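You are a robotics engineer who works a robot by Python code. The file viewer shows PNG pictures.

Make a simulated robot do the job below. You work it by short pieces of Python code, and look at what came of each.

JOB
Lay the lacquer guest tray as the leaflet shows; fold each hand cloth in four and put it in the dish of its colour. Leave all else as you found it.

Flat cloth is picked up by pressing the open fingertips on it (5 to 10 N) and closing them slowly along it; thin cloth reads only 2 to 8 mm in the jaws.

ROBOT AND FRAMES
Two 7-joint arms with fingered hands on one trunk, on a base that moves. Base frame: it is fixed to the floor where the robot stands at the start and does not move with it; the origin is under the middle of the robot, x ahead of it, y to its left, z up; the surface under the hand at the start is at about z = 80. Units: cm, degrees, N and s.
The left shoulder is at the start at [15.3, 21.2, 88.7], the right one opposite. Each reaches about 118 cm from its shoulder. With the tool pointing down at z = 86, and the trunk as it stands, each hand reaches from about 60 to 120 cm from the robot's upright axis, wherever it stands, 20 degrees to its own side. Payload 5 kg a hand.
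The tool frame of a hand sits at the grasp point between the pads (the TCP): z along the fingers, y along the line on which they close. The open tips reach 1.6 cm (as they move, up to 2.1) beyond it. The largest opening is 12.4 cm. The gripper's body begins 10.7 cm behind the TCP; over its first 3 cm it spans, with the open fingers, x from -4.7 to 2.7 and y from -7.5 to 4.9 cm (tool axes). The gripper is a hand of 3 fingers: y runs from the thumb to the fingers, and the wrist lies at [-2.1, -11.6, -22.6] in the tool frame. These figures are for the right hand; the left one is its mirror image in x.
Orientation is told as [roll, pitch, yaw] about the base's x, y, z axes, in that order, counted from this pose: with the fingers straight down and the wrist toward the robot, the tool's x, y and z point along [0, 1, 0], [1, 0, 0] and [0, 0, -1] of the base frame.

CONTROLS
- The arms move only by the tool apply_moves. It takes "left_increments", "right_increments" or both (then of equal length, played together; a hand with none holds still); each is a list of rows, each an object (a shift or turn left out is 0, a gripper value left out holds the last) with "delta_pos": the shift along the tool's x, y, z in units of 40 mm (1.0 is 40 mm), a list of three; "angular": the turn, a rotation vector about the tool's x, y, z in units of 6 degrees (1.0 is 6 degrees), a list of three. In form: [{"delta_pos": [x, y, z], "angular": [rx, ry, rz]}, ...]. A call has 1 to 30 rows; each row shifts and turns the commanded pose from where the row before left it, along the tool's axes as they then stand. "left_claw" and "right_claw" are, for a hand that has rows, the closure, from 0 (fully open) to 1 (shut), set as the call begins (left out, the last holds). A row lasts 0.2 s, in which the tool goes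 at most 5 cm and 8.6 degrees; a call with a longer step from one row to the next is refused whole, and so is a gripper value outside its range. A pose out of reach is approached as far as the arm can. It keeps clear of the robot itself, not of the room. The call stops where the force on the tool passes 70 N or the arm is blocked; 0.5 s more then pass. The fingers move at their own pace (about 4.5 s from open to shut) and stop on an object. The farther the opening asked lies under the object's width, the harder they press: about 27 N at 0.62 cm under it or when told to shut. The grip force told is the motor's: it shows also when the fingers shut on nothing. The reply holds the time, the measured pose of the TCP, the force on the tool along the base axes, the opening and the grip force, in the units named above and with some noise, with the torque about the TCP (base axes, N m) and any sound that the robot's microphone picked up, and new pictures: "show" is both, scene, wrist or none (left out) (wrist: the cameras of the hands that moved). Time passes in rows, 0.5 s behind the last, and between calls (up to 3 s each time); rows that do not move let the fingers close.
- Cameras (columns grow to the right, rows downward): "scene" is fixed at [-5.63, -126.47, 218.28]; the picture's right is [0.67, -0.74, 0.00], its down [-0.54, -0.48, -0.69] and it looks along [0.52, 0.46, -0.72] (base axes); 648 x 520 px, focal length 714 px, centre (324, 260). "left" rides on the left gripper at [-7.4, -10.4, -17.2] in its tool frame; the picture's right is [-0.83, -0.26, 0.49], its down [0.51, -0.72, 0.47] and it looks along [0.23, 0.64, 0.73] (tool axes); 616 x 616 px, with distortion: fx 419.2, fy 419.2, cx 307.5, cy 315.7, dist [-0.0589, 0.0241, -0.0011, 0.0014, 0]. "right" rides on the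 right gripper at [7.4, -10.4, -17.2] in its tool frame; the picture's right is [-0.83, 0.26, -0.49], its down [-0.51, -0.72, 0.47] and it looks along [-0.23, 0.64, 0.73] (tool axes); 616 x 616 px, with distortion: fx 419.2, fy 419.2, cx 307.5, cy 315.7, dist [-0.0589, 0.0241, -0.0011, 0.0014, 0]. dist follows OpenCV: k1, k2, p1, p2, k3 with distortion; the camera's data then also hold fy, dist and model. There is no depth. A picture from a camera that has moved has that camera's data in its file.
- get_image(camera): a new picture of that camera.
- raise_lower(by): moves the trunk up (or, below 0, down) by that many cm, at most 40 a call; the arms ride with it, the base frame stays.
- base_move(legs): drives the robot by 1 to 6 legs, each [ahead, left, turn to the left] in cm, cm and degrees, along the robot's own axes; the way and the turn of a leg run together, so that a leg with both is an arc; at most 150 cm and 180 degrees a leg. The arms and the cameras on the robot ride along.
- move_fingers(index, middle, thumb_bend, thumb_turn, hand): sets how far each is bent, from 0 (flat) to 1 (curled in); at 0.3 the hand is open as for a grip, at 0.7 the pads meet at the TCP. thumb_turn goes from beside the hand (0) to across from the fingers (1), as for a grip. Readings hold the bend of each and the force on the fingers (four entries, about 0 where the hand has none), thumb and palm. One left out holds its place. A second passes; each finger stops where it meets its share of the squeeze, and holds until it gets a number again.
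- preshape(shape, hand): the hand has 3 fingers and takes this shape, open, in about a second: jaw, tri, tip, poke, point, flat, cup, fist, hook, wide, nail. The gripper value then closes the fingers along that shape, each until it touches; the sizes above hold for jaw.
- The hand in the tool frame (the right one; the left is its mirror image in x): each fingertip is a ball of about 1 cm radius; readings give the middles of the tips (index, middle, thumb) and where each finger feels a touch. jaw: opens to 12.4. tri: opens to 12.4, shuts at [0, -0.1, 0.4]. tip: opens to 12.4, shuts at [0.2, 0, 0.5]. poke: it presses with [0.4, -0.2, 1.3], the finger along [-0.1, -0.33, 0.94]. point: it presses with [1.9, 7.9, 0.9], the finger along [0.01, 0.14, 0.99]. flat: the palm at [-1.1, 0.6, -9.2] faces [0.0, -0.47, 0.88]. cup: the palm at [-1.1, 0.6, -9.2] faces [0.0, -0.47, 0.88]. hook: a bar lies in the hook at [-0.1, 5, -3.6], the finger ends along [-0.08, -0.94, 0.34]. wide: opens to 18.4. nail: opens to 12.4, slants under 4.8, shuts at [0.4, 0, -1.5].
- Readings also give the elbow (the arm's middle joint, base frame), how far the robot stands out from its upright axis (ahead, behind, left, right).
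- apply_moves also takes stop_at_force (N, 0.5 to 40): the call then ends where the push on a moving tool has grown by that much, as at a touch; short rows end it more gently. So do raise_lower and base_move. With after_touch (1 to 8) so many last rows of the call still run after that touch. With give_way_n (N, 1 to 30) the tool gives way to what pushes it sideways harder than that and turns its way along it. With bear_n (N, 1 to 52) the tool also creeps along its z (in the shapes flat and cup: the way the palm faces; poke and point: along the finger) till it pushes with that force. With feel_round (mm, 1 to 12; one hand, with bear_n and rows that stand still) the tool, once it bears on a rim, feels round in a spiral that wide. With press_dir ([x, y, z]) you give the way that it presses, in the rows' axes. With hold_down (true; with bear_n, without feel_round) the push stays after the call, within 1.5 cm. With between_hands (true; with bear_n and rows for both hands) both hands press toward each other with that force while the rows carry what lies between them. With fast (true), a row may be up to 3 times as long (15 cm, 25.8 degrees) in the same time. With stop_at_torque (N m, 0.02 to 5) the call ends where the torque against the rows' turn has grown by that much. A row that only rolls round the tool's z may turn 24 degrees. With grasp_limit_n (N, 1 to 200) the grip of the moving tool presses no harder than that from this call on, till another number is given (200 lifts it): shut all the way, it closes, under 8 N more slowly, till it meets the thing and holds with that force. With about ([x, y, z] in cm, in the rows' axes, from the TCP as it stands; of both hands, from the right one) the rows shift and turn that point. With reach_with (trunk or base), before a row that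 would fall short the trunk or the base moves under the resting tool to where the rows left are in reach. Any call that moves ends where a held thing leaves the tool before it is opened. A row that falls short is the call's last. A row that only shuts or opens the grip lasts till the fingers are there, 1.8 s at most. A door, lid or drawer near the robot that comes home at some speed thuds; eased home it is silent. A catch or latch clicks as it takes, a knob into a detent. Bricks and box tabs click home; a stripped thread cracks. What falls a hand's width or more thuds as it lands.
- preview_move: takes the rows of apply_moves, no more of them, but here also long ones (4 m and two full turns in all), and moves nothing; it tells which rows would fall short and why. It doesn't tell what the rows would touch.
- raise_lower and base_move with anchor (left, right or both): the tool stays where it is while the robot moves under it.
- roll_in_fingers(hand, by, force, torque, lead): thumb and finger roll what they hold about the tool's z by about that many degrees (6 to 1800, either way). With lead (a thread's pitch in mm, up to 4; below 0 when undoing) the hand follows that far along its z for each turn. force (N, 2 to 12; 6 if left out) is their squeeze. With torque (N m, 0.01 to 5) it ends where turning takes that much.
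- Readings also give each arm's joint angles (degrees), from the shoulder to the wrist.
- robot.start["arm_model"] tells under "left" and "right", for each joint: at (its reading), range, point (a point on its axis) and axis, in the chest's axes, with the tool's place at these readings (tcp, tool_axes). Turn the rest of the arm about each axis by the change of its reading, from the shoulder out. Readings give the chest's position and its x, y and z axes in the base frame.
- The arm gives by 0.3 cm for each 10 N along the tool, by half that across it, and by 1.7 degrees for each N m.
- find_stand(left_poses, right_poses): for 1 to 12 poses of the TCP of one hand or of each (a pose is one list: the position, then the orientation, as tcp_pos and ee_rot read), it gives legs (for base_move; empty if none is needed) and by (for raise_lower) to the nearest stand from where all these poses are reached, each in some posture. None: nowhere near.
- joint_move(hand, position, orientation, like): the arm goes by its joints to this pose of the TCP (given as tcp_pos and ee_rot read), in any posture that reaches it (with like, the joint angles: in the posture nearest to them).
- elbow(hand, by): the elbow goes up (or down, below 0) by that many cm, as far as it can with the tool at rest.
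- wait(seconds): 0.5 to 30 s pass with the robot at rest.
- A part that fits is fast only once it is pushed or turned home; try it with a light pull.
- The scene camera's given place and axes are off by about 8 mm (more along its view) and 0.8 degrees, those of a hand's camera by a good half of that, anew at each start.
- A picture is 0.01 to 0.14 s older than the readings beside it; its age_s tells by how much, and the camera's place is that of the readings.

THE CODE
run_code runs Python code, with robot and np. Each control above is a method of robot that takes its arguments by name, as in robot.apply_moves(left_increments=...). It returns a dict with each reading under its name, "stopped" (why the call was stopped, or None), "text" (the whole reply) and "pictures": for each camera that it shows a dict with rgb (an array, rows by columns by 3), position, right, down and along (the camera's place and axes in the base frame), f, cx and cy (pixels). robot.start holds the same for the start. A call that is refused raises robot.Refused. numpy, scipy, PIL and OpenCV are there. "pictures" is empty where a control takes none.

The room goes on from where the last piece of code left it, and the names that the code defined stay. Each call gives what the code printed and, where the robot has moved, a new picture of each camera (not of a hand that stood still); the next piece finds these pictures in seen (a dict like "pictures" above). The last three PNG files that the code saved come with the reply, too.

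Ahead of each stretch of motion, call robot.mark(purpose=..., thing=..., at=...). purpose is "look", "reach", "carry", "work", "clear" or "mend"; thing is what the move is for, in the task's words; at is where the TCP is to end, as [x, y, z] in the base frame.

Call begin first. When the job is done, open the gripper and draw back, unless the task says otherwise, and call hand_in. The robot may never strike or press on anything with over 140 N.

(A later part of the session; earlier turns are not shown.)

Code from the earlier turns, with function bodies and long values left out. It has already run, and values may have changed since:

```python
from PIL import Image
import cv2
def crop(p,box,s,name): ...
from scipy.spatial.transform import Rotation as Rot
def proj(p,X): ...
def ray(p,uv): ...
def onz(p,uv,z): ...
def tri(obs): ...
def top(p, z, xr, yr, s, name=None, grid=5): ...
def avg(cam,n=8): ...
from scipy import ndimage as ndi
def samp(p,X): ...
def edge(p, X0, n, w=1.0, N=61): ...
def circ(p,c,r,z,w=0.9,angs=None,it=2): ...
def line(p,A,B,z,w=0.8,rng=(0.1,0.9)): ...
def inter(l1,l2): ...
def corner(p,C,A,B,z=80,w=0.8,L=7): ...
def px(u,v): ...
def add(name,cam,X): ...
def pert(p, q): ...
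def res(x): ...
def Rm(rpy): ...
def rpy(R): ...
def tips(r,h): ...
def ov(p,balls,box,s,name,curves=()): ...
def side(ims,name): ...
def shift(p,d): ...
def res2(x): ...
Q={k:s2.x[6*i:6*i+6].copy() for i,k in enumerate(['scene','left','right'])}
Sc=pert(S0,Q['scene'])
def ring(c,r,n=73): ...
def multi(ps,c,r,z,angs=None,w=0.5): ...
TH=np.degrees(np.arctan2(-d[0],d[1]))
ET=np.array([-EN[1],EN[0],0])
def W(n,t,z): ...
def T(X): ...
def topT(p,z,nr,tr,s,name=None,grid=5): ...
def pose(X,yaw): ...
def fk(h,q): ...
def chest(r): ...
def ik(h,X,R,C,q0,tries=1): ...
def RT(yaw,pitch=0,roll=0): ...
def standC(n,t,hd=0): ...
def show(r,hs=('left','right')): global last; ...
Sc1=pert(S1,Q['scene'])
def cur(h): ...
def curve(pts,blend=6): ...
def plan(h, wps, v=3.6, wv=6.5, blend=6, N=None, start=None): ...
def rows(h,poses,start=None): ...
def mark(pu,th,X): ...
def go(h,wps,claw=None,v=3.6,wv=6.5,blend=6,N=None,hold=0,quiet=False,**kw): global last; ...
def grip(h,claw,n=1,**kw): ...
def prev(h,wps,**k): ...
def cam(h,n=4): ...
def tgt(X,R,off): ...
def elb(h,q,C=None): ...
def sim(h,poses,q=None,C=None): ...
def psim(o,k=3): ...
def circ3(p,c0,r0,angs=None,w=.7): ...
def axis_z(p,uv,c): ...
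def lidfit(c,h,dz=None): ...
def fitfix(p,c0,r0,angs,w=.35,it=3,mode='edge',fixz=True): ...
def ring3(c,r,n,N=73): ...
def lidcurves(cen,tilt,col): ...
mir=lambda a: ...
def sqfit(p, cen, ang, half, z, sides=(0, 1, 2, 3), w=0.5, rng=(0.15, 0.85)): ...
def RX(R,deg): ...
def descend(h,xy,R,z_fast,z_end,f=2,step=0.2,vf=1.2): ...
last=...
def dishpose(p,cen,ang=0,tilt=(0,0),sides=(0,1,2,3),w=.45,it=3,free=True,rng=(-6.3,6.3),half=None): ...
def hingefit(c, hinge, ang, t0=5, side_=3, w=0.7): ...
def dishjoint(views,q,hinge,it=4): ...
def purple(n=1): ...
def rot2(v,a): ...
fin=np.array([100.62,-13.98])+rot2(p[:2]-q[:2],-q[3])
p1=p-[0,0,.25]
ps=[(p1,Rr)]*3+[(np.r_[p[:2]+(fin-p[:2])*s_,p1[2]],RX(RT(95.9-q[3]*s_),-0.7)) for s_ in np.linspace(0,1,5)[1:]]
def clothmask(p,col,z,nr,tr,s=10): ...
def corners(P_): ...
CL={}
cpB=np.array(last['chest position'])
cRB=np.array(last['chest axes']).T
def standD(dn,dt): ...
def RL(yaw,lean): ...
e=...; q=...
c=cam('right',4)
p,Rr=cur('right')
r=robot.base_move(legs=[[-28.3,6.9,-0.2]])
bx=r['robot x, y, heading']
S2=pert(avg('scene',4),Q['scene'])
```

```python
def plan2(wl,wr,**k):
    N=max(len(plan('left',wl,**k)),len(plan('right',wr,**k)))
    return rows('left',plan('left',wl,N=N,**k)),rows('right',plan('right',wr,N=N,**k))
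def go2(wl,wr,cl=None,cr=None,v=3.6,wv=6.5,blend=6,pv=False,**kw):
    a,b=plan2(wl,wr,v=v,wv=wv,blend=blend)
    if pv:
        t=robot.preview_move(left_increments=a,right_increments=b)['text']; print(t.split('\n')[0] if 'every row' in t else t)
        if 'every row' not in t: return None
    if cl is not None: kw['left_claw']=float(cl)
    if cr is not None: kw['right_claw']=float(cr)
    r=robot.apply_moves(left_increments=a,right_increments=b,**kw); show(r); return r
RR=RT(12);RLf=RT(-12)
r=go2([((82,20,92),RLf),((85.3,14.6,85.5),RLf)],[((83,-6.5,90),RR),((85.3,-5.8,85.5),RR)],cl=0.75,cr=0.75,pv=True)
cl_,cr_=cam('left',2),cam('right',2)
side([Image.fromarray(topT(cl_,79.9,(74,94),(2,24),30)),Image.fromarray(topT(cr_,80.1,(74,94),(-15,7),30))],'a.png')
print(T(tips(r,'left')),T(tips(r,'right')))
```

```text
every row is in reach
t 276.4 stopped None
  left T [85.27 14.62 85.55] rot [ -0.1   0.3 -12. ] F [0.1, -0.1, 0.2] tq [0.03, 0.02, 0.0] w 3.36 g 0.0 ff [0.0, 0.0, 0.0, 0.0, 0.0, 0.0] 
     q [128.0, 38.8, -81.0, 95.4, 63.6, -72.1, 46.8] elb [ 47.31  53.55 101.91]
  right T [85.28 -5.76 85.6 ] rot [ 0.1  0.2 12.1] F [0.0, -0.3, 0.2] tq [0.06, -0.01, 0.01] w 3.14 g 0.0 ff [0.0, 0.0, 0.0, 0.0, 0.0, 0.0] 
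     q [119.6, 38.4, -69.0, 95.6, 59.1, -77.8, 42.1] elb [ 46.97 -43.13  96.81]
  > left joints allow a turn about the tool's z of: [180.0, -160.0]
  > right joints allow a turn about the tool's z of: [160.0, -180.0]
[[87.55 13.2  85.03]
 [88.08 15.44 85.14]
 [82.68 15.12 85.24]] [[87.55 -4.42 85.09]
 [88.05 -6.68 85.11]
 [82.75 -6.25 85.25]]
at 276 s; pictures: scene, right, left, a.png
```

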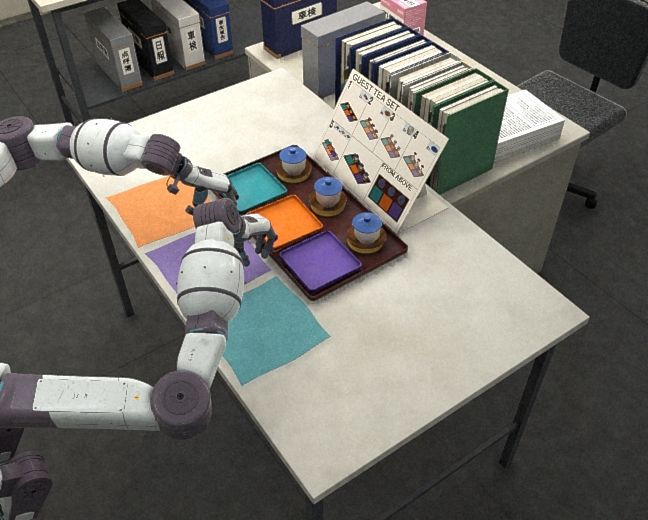

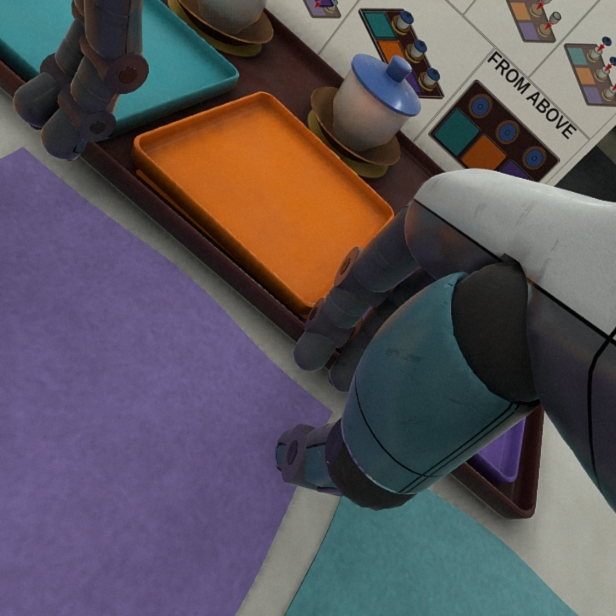

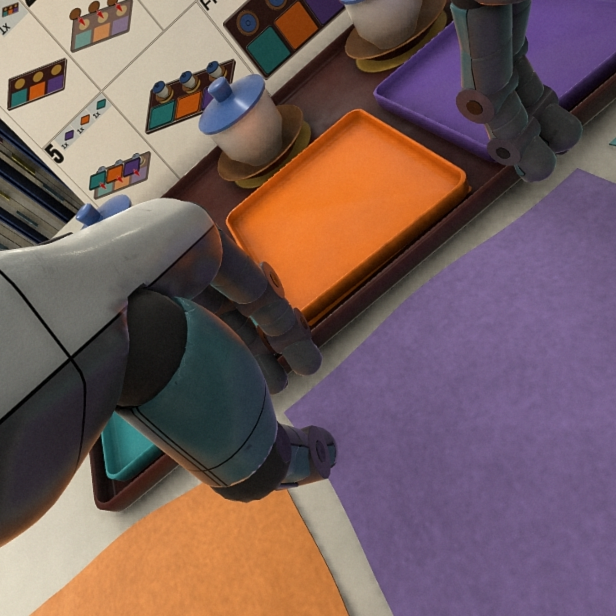

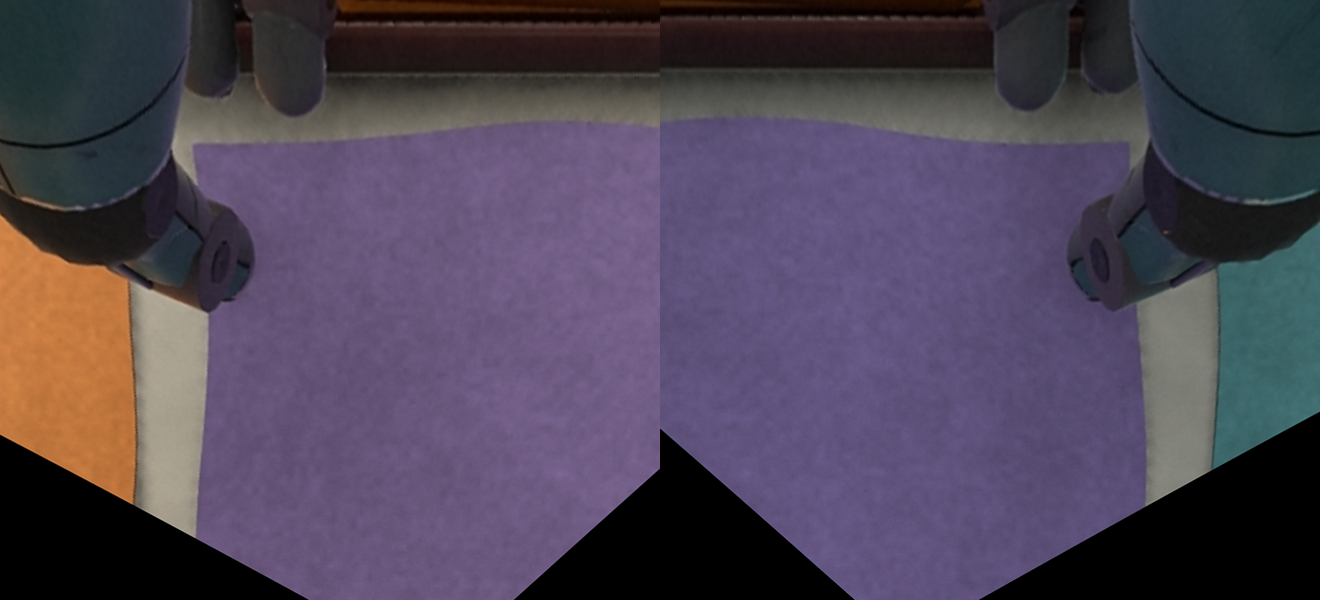

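```python
r=go2([((85.5,15.0,82.5),RLf)],[((85.55,-6.2,82.6),RR)],v=1.2)
r=robot.apply_moves(left_increments=[{}]*5,right_increments=[{}]*5,bear_n=7); show(r)
print(r.get('left_touch'),r.get('right_touch'))
mark('work','purple hand cloth',(85.5,-6.2,82))
r=robot.apply_moves(left_increments=[{}]*9,right_increments=[{}]*9,bear_n=7,left_claw=1.0,right_claw=1.0,grasp_limit_n=200); show(r)
print(r['left_fingertips'],r.get('left_touch'),r['right_fingertips'],r.get('right_touch'))
cl_,cr_=cam('left',2),cam('right',2)
side([ov(cl_,[],(230,310,430,510),3.4,None),ov(cr_,[],(186,310,386,510),3.4,None)],'a.png')
```

```text
t 278.0 stopped None
  left T [85.48 14.95 82.45] rot [ -0.2  -0.2 -12. ] F [-0.1, 0.0, 0.1] tq [0.0, -0.02, 0.0] w 3.36 g 0.1 ff [0.0, 0.0, 0.0, 0.1, 0.0, 0.1] 
     q [125.3, 39.4, -81.3, 95.7, 61.1, -69.8, 47.3] elb [ 47.02  53.89 100.1 ]
  right T [85.57 -6.18 82.51] rot [-0.2 -0.2 11.8] F [0.3, 0.1, 0.0] tq [0.0, 0.04, 0.02] w 3.14 g 0.0 ff [0.0, 0.0, 0.0, 0.0, 0.1, 0.0] 
     q [117.7, 39.0, -70.4, 95.8, 57.0, -75.3, 42.8] elb [ 46.47 -43.49  95.6 ]
  > left joints allow a turn about the tool's z of: [180.0, -150.0]
  > right joints allow a turn about the tool's z of: [150.0, -180.0]
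t 279.6 stopped None
  left T [85.44 14.91 81.74] rot [ -0.3  -0.4 -12. ] F [0.4, -0.3, 5.6] tq [-0.01, -0.02, -0.02] w 2.87 g 2.4 ff [0.0, 0.1, 0.1, 0.0, 0.0, 0.0] 
     q [124.6, 39.4, -81.3, 95.8, 60.4, -69.3, 47.5] elb [47.   54.   99.61]
  right T [85.44 -6.22 81.96] rot [-0.1 -0.3 11.9] F [-0.6, 0.5, 6.8] tq [0.02, -0.04, 0.03] w 3.21 g 0.1 ff [0.0, 1.8, 0.0, 0.0, 1.3, 0.1] 
     q [117.0, 39.1, -70.3, 95.9, 56.6, -74.8, 42.8] elb [ 46.42 -43.6   95.2 ]
  > left joints allow a turn about the tool's z of: [180.0, -150.0]
  > right joints allow a turn about the tool's z of: [150.0, -180.0]
None [None, [-1.81, 5.21, -0.33], [0.49, -2.97, 1.64]]
t 280.7 stopped stopped in row 1 (left hand): the held thing left the tool; the commanded pose is now the measured one
  left T [85.5  14.9  81.79] rot [ -0.2  -0.4 -12. ] F [0.6, -1.4, 6.1] tq [0.03, -0.01, -0.04] w 0.61 g 0.1 ff [0.0, 0.0, 0.0, 0.1, 0.0, 0.0] 
     q [124.6, 39.4, -81.2, 95.7, 60.4, -69.4, 47.5] elb [47.04 53.88 99.61]
  right T [85.5  -6.22 82.02] rot [ 0.  -0.4 12. ] F [1.1, 0.9, 2.8] tq [0.04, 0.02, 0.02] w 0.8 g 0.0 ff [0.0, 0.1, 0.0, 0.0, 0.1, 0.0] 
     q [117.0, 39.2, -70.2, 95.9, 56.6, -74.7, 42.7] elb [ 46.42 -43.6   95.2 ]
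  > left joints allow a turn about the tool's z of: [180.0, -150.0]
  > right joints allow a turn about the tool's z of: [150.0, -180.0]
  > stopped in row 1 (left hand): the held thing left the tool; the commanded pose is now the measured one
[[-0.84, 1.26, 0.55], [1.52, 1.26, 0.5], [-0.02, -1.16, 0.37]] None [[0.9, 1.42, 0.51], [-1.67, 1.2, 0.51], [-0.08, -1.75, 0.39]] None
at 281 s; pictures: scene, right, left, a.png
```

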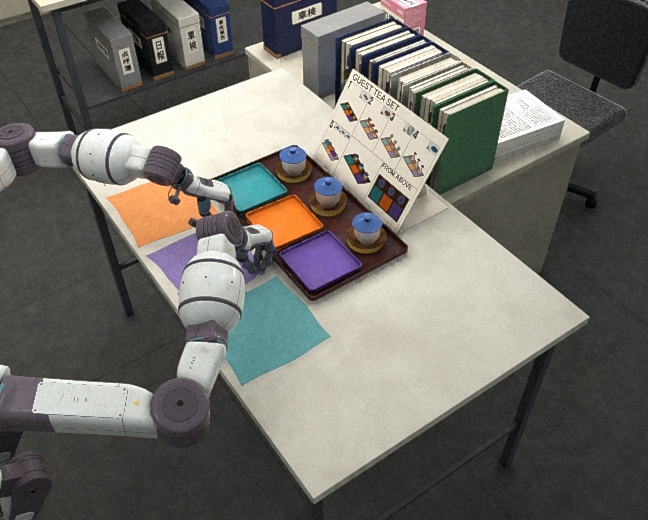

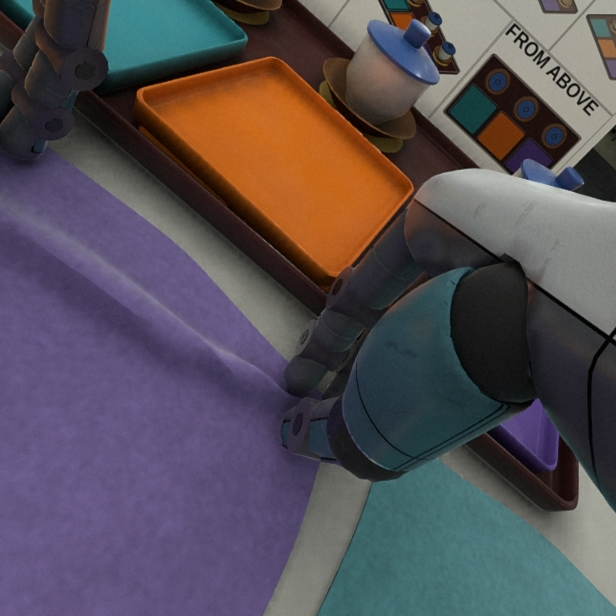

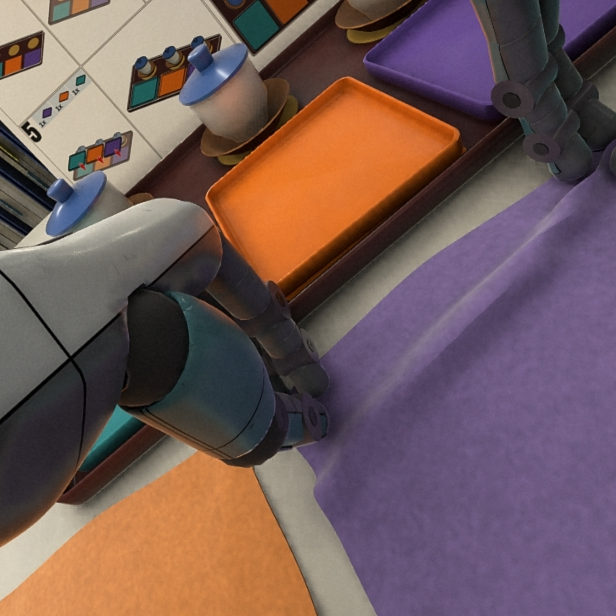

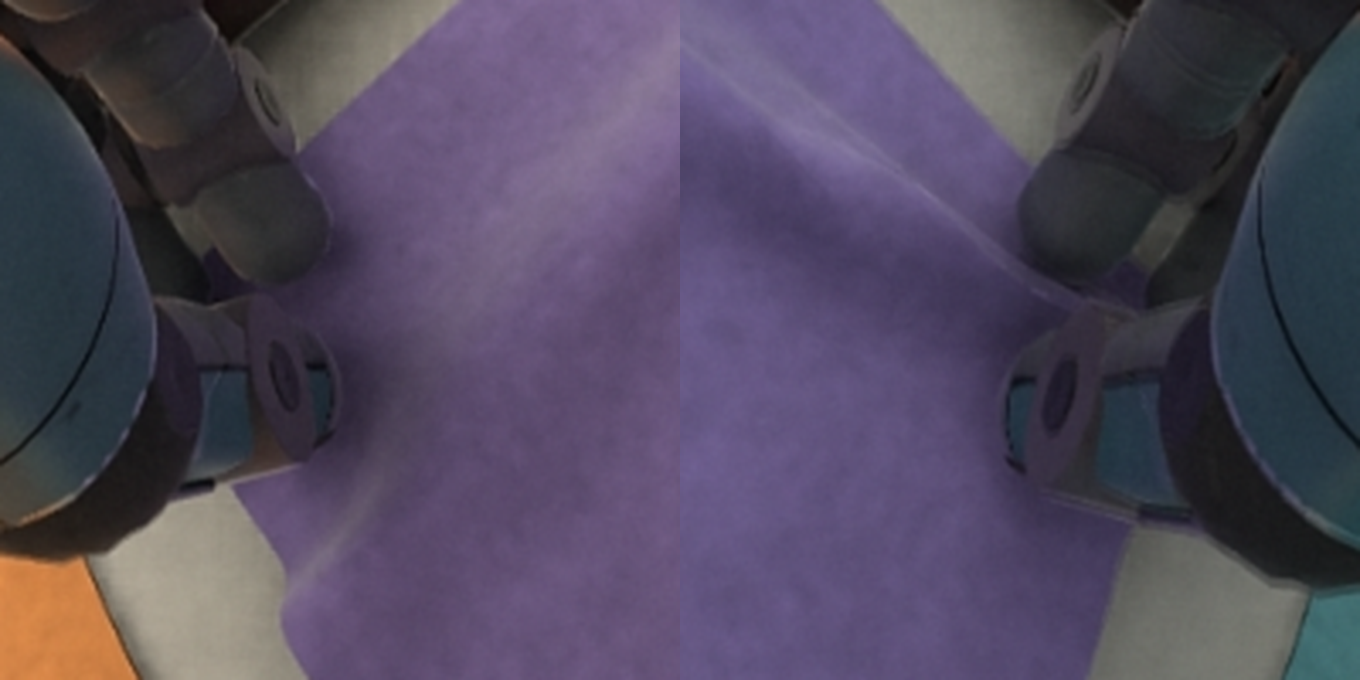

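```python
side([Image.fromarray(topT(cl_,80.1,(74,94),(0,22),30)),Image.fromarray(topT(cr_,80.3,(74,94),(-13,9),30))],'a.png')
print(T(tips(r,'left')),T(tips(r,'right')))
S2=pert(avg('scene',4),Q['scene']); crop(S2,(140,170,300,320),6,'b.png')
```

```text
[[86.57 13.82 81.25]
 [87.06 16.13 81.29]
 [84.37 15.12 81.41]] [[86.71 -5.04 81.52]
 [87.03 -7.6  81.52]
 [83.81 -6.66 81.62]]
at 284 s; pictures: a.png, b.png
```

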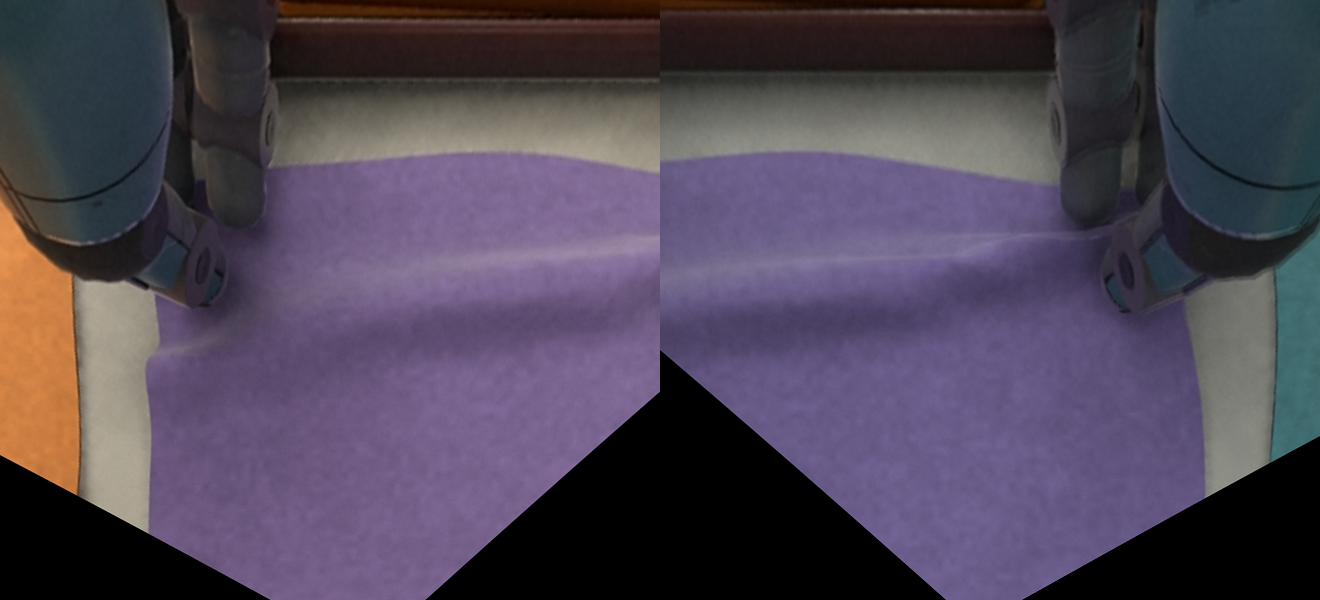

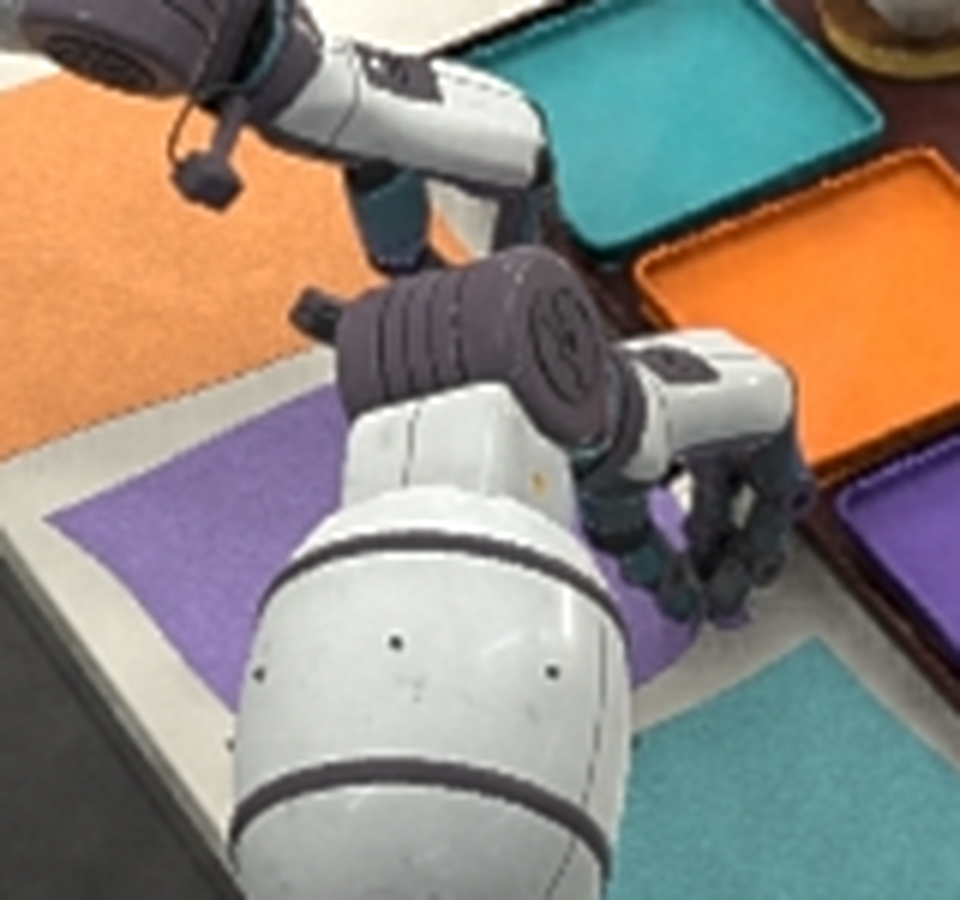

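```python
r=grip('right',1.0,n=3); print(r['right_fingertips'],r.get('right_touch'))
mark('mend','purple hand cloth',(83.7,14.9,81.8))
p,_R=cur('left')
r=go('left',[(p+[0,0,1.3],RLf)],v=0.8,quiet=True)
r=go('left',[((83.65,14.9,83.1),RLf),((83.65,14.9,82.5),RLf)],claw=0.6,N=9,blend=.5)
r=robot.apply_moves(left_increments=[{}]*5,bear_n=7); show(r,('left',)); print(r['left_fingertips'],r.get('left_touch'))
r=robot.apply_moves(left_increments=[{}]*10,bear_n=7,left_claw=1.0); show(r,('left',)); print(r['left_fingertips'],r.get('left_touch'))
cl_,cr_=cam('left',2),cam('right',2)
side([ov(cl_,[],(230,310,430,510),3.4,None),ov(cr_,[],(186,310,386,510),3.4,None)],'a.png')
```

```text
t 288.1 stopped None
  right T [85.51 -6.18 81.98] rot [ 0.  -0.4 12. ] F [0.4, -0.1, 1.7] tq [0.01, 0.01, 0.01] w 0.0 g 26.9 ff [0.1, 0.1, 0.0, 0.0, 0.0, 0.0] 
     q [117.0, 39.1, -70.2, 95.9, 56.6, -74.8, 42.8] elb [ 46.42 -43.6   95.2 ]
  > right joints allow a turn about the tool's z of: [150.0, -180.0]
[[0.36, 0.89, 0.48], [-1.58, 0.27, 0.28], [0.01, -1.13, 0.36]] None
t 291.5 stopped None
  left T [83.59 14.86 82.56] rot [ -0.1   0.2 -12. ] F [0.1, -0.1, 0.0] tq [0.02, 0.0, 0.01] w 4.92 g 0.1 ff [0.0, 0.0, 0.0, 0.0, 0.0, 0.0] 
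     q [124.7, 40.5, -80.4, 98.8, 60.6, -71.6, 48.8] elb [46.52 54.61 99.8 ]
  > left joints allow a turn about the tool's z of: [190.0, -150.0]
t 293.0 stopped None
  left T [83.6  14.83 81.81] rot [  0.   -0.2 -12. ] F [0.1, -0.2, 6.7] tq [-0.02, -0.08, -0.03] w 5.0 g 0.0 ff [0.1, 0.0, 0.0, 0.1, 0.0, 0.0] 
     q [124.0, 40.5, -80.4, 99.0, 59.5, -71.1, 49.1] elb [46.38 54.67 99.3 ]
  > left joints allow a turn about the tool's z of: [190.0, -150.0]
[[-0.81, 3.39, 0.38], [1.63, 3.42, 0.51], [0.02, -3.59, 0.32]] None
t 297.7 stopped None
  left T [83.6  14.84 81.86] rot [ -0.2  -0.1 -12. ] F [0.7, -0.1, 5.3] tq [0.0, 0.01, 0.0] w 0.0 g 27.1 ff [0.0, 0.1, 0.0, 0.0, 0.7, 0.1] 
     q [123.9, 40.5, -80.3, 98.9, 59.8, -71.1, 49.1] elb [46.38 54.67 99.3 ]
  > left joints allow a turn about the tool's z of: [190.0, -150.0]
[[-1.0, 0.37, 0.47], [1.28, 0.06, 0.39], [-0.01, -1.21, 0.42]] [None, None, [-0.54, -1.69, 1.69]]
at 298 s; pictures: scene, left, a.png
```

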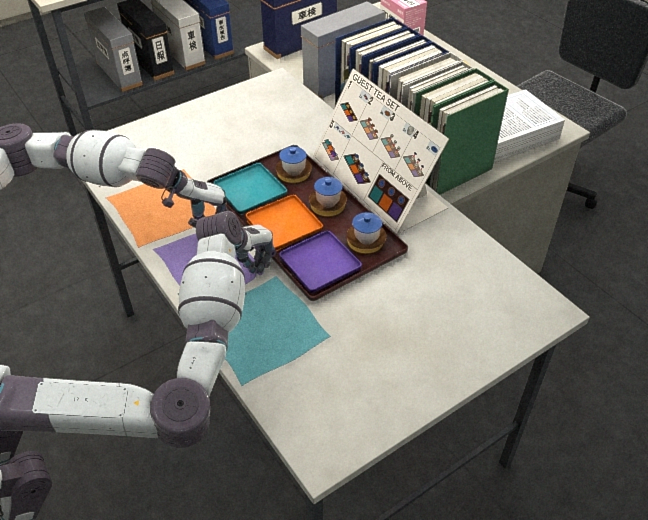

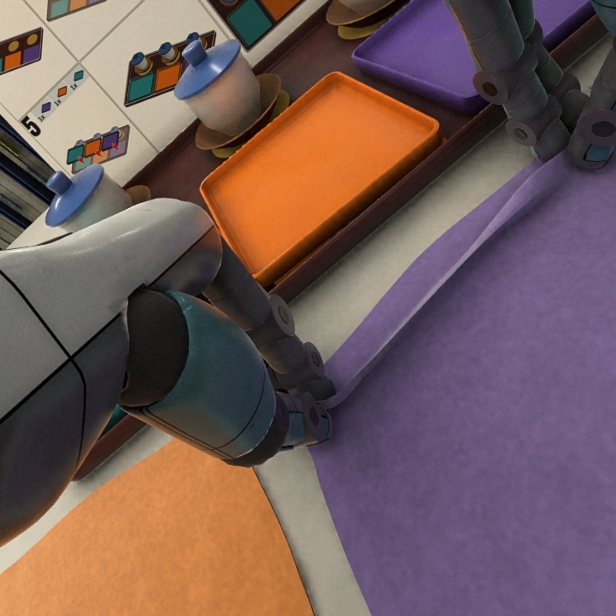

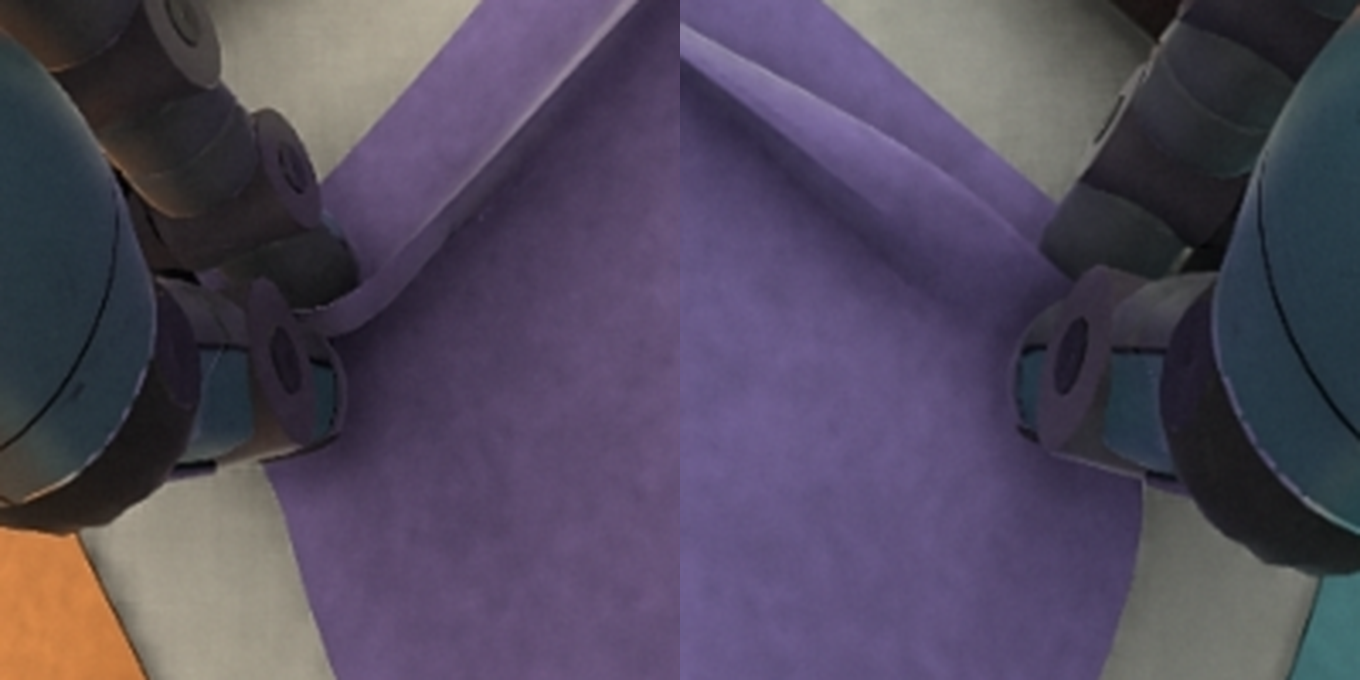

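```python
pl,_=cur('left');pr,_=cur('right')
mark('work','purple hand cloth',(69.5,-6.2,83))
r=go2([(pl+[-1,0,3],None),(pl+[-4.5,0,6],RL(-12,6))],[(pr+[-1,0,3],None),(pr+[-4.5,0,6],RL(12,6))],v=1.2,blend=2)
cl_,cr_=cam('left',2),cam('right',2); S2=pert(avg('scene',4),Q['scene']); crop(S2,(130,150,300,320),6,'b.png')
_=topT(S2,79.85,(58,94),(-14,24),24,'a.png',grid=2)
```

```text
t 300.4 stopped None
  left T [79.14 14.91 87.53] rot [  1.1  -5.8 -12.2] F [0.0, -0.4, 0.2] tq [0.01, 0.02, 0.0] w 0.0 g 26.9 ff [0.1, 0.0, 0.0, 0.0, 0.1, 0.1] 
     q [126.5, 44.6, -78.5, 109.7, 56.4, -74.4, 54.5] elb [ 44.36  57.35 101.4 ]
  right T [81.04 -6.16 87.97] rot [-1.2 -5.6 11.9] F [0.3, 0.6, -0.1] tq [0.0, 0.02, -0.01] w 0.0 g 27.0 ff [0.1, 0.0, 0.2, 0.1, 0.0, 0.1] 
     q [119.2, 43.1, -68.4, 106.6, 54.4, -78.2, 48.1] elb [ 44.63 -46.35  97.19]
  > left joints allow a turn about the tool's z of: [210.0, -130.0]
  > right joints allow a turn about the tool's z of: [130.0, -200.0]
at 301 s; pictures: scene, right, left, b.png, a.png
```

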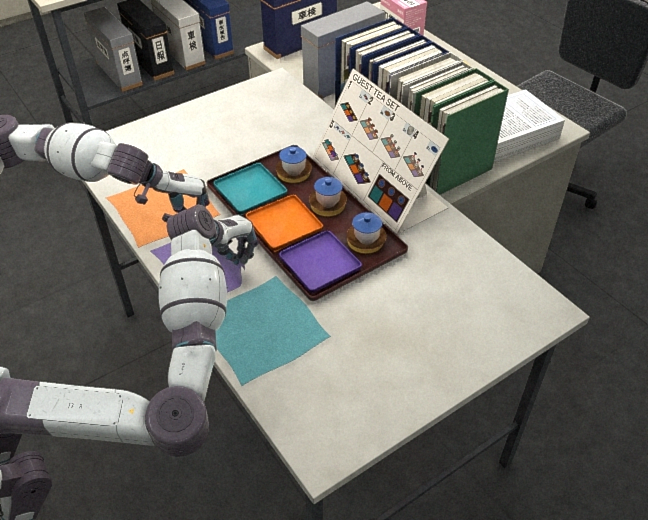

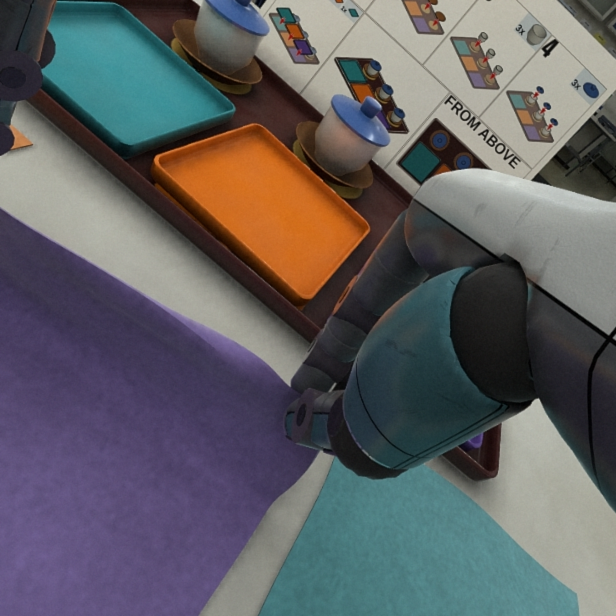

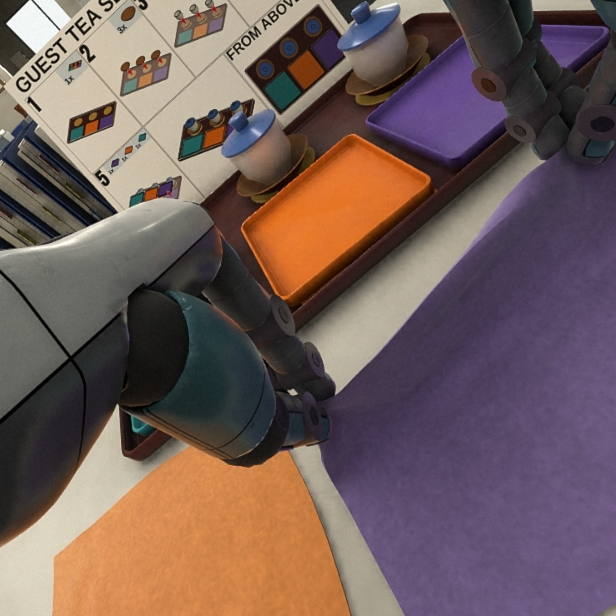

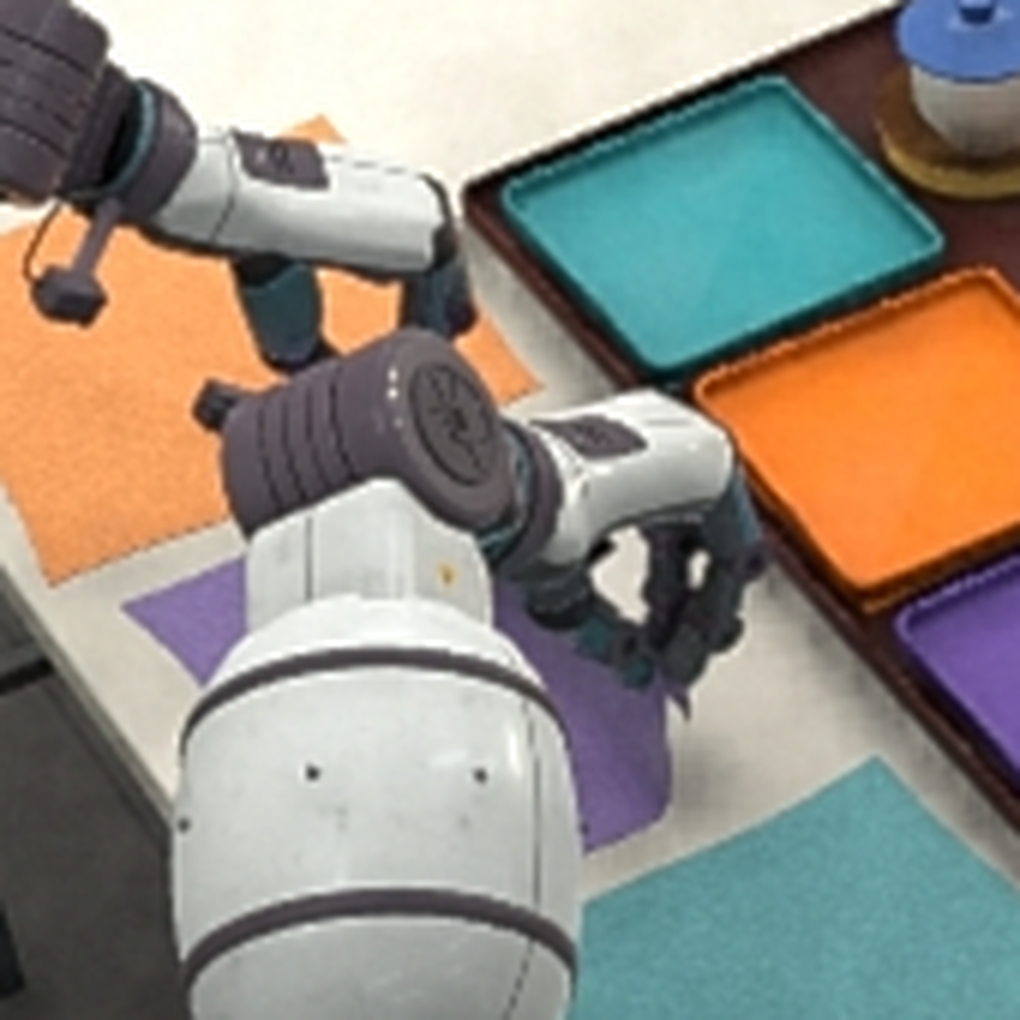

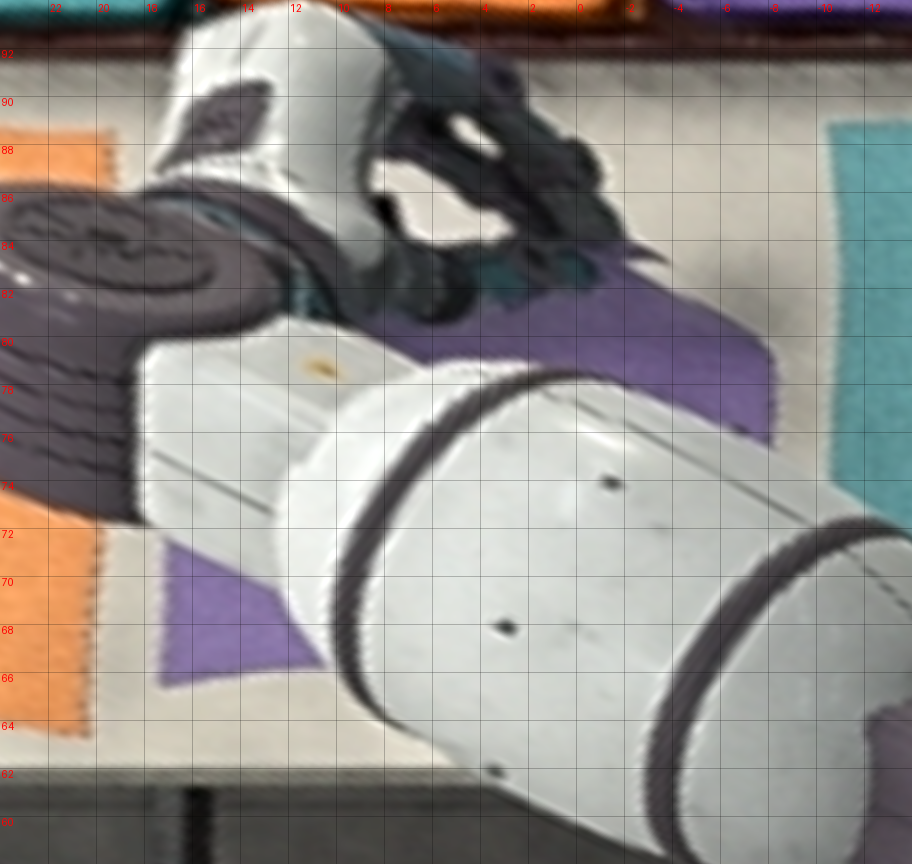

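```python
r=go2([((75.5,14.9,87.0),RL(-12,12)),((71.0,14.9,83.7),RL(-12,20))],[((75,-6.1,88.3),RL(12,12)),((68.4,-6.1,83.8),RL(12,20))],v=1.2,blend=3,pv=True)
cl_,cr_=cam('left',2),cam('right',2); S2=pert(avg('scene',4),Q['scene']); crop(S2,(110,170,280,340),6,'b.png')
side([Image.fromarray(topT(cl_,80.4,(58,84),(-2,24),25)),Image.fromarray(topT(cr_,80.6,(58,84),(-15,11),25))],'a.png')
```

```text
every row is in reach
t 307.3 stopped None
  left T [71.01 14.83 83.68] rot [  4.6 -19.3 -12.7] F [-0.2, -0.5, 0.1] tq [0.03, 0.0, 0.02] w 0.0 g 27.0 ff [0.0, 0.0, 0.0, 0.1, 0.0, 0.1] 
     q [120.7, 51.4, -81.9, 129.5, 33.0, -75.6, 69.3] elb [40.21 61.42 97.99]
  right T [68.48 -6.16 83.68] rot [ -4.3 -19.5  12.8] F [0.4, 0.3, 0.1] tq [0.03, 0.05, 0.01] w 0.0 g 27.1 ff [0.0, 0.1, 0.1, 0.0, 0.0, 0.0] 
     q [110.7, 53.3, -70.8, 133.4, 32.1, -78.7, 64.5] elb [ 37.72 -52.38  93.51]
  > left joints allow a turn about the tool's z of: [240.0, -100.0]
  > right joints allow a turn about the tool's z of: [90.0, -240.0]
at 308 s; pictures: scene, right, left, b.png, a.png
```

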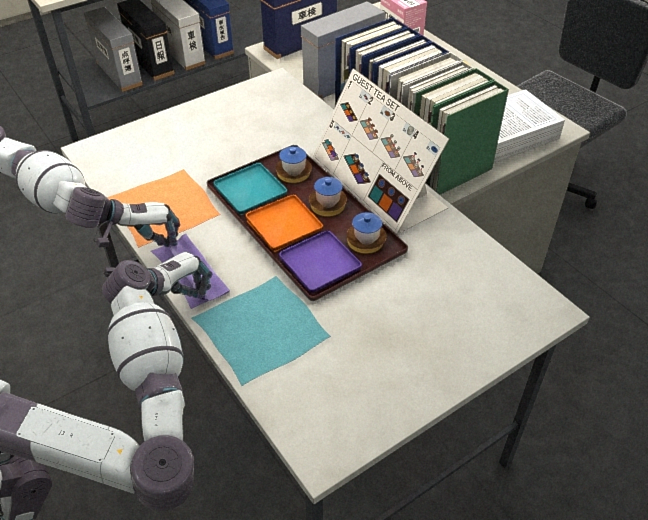

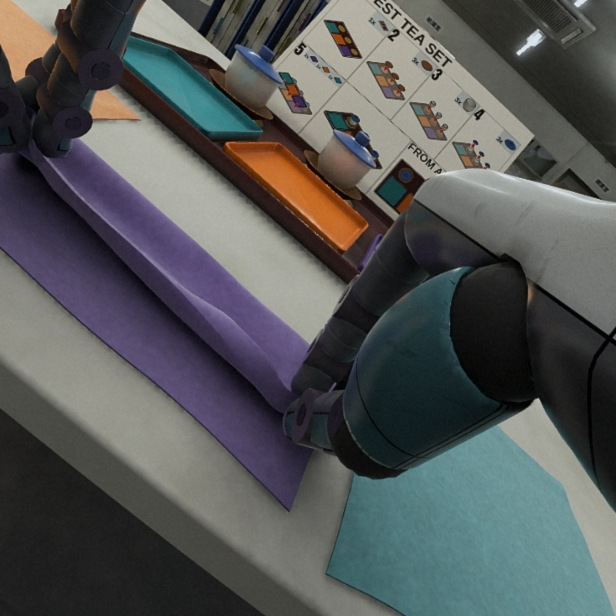

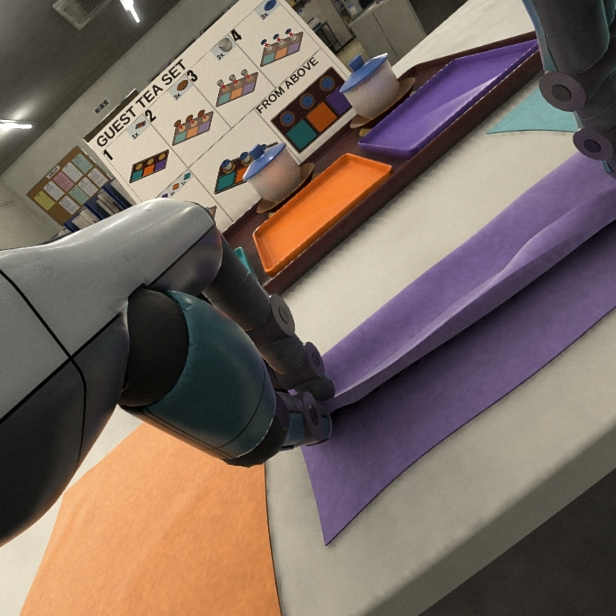

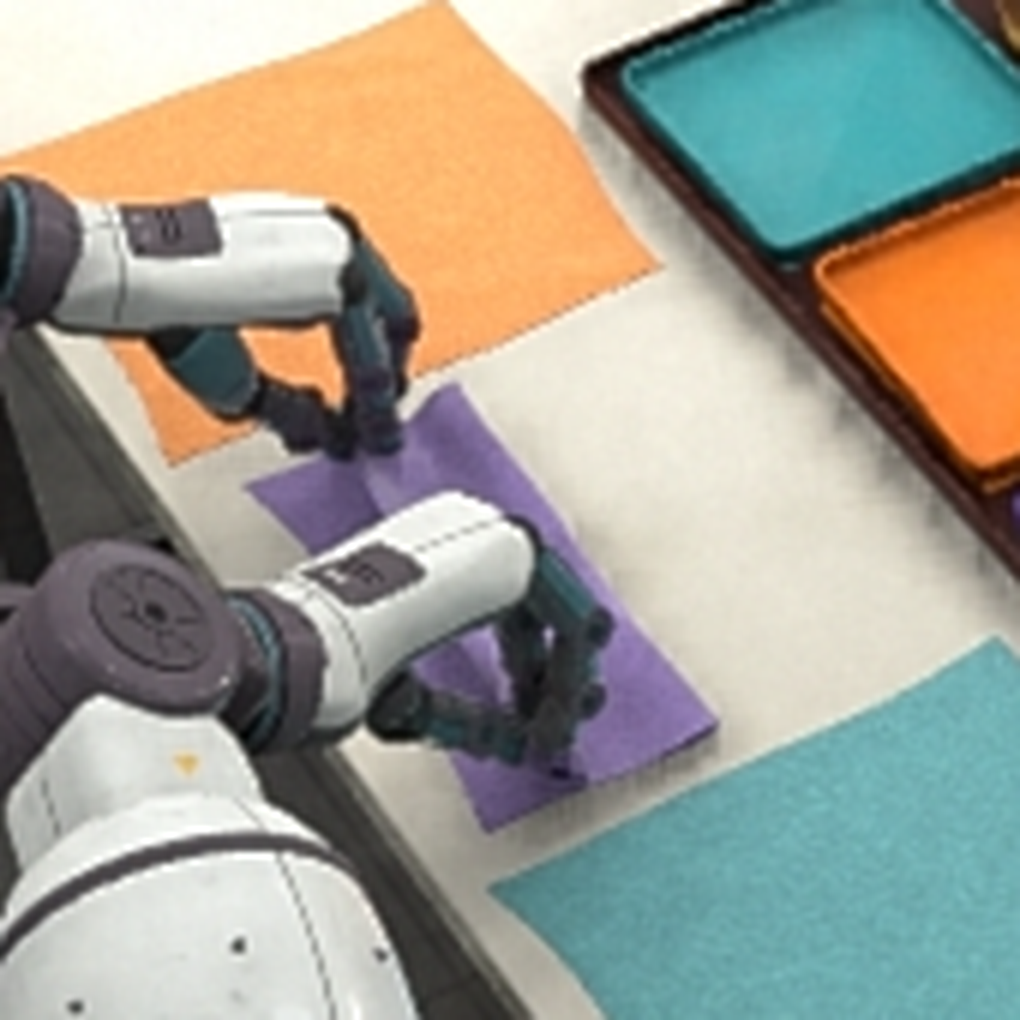

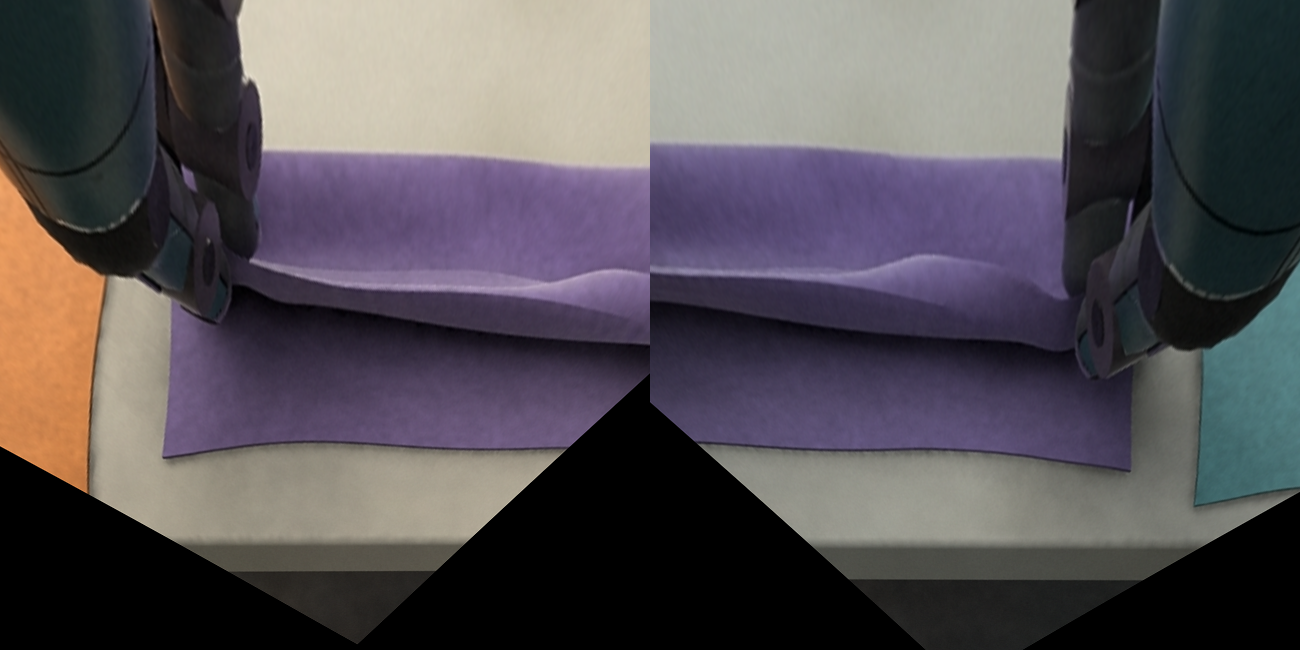

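```python
pl,Rl=cur('left');pr,Rr=cur('right')
mark('clear','purple hand cloth',(63,-6.2,88))
a=rows('left',[(pl+[-1.5*s_,0,0.15*s_],Rl) for s_ in np.linspace(0,1,7)[1:]]);b=rows('right',[(pr+[-1.5*s_,0,0.15*s_],Rr) for s_ in np.linspace(0,1,7)[1:]])
r=robot.apply_moves(left_increments=a,right_increments=b,left_claw=0.74,right_claw=0.74); show(r)
def views(nr=(58,84),tl=(-2,24),tr=(-15,11),box=(110,170,280,340),zl=80.6,zr=80.8):
    global cl_,cr_,S2
    cl_,cr_=cam('left',2),cam('right',2); S2=pert(avg('scene',4),Q['scene']); crop(S2,box,6,'b.png')
    side([Image.fromarray(topT(cl_,zl,nr,tl,25)),Image.fromarray(topT(cr_,zr,nr,tr,25))],'a.png')
views()
```

```text
t 309.6 stopped None
  left T [69.49 14.83 83.9 ] rot [  4.6 -19.4 -12.7] F [-0.2, 0.0, 0.2] tq [0.03, -0.01, 0.0] w 3.19 g 0.0 ff [0.0, 0.1, 0.0, 0.0, 0.0, 0.1] 
     q [120.4, 52.0, -81.4, 131.7, 32.9, -77.0, 70.0] elb [39.81 61.83 97.91]
  right T [66.94 -6.09 83.83] rot [ -4.3 -19.5  12.8] F [0.3, -0.2, -0.1] tq [0.04, 0.01, 0.02] w 3.34 g 0.1 ff [0.1, 0.0, 0.1, 0.0, 0.0, 0.0] 
     q [110.3, 53.8, -70.4, 135.5, 32.0, -80.2, 65.3] elb [ 37.48 -52.66  93.41]
  > left joints allow a turn about the tool's z of: [240.0, -90.0]
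  > right joints allow a turn about the tool's z of: [90.0, -240.0]
at 310 s; pictures: scene, right, left, b.png, a.png
```

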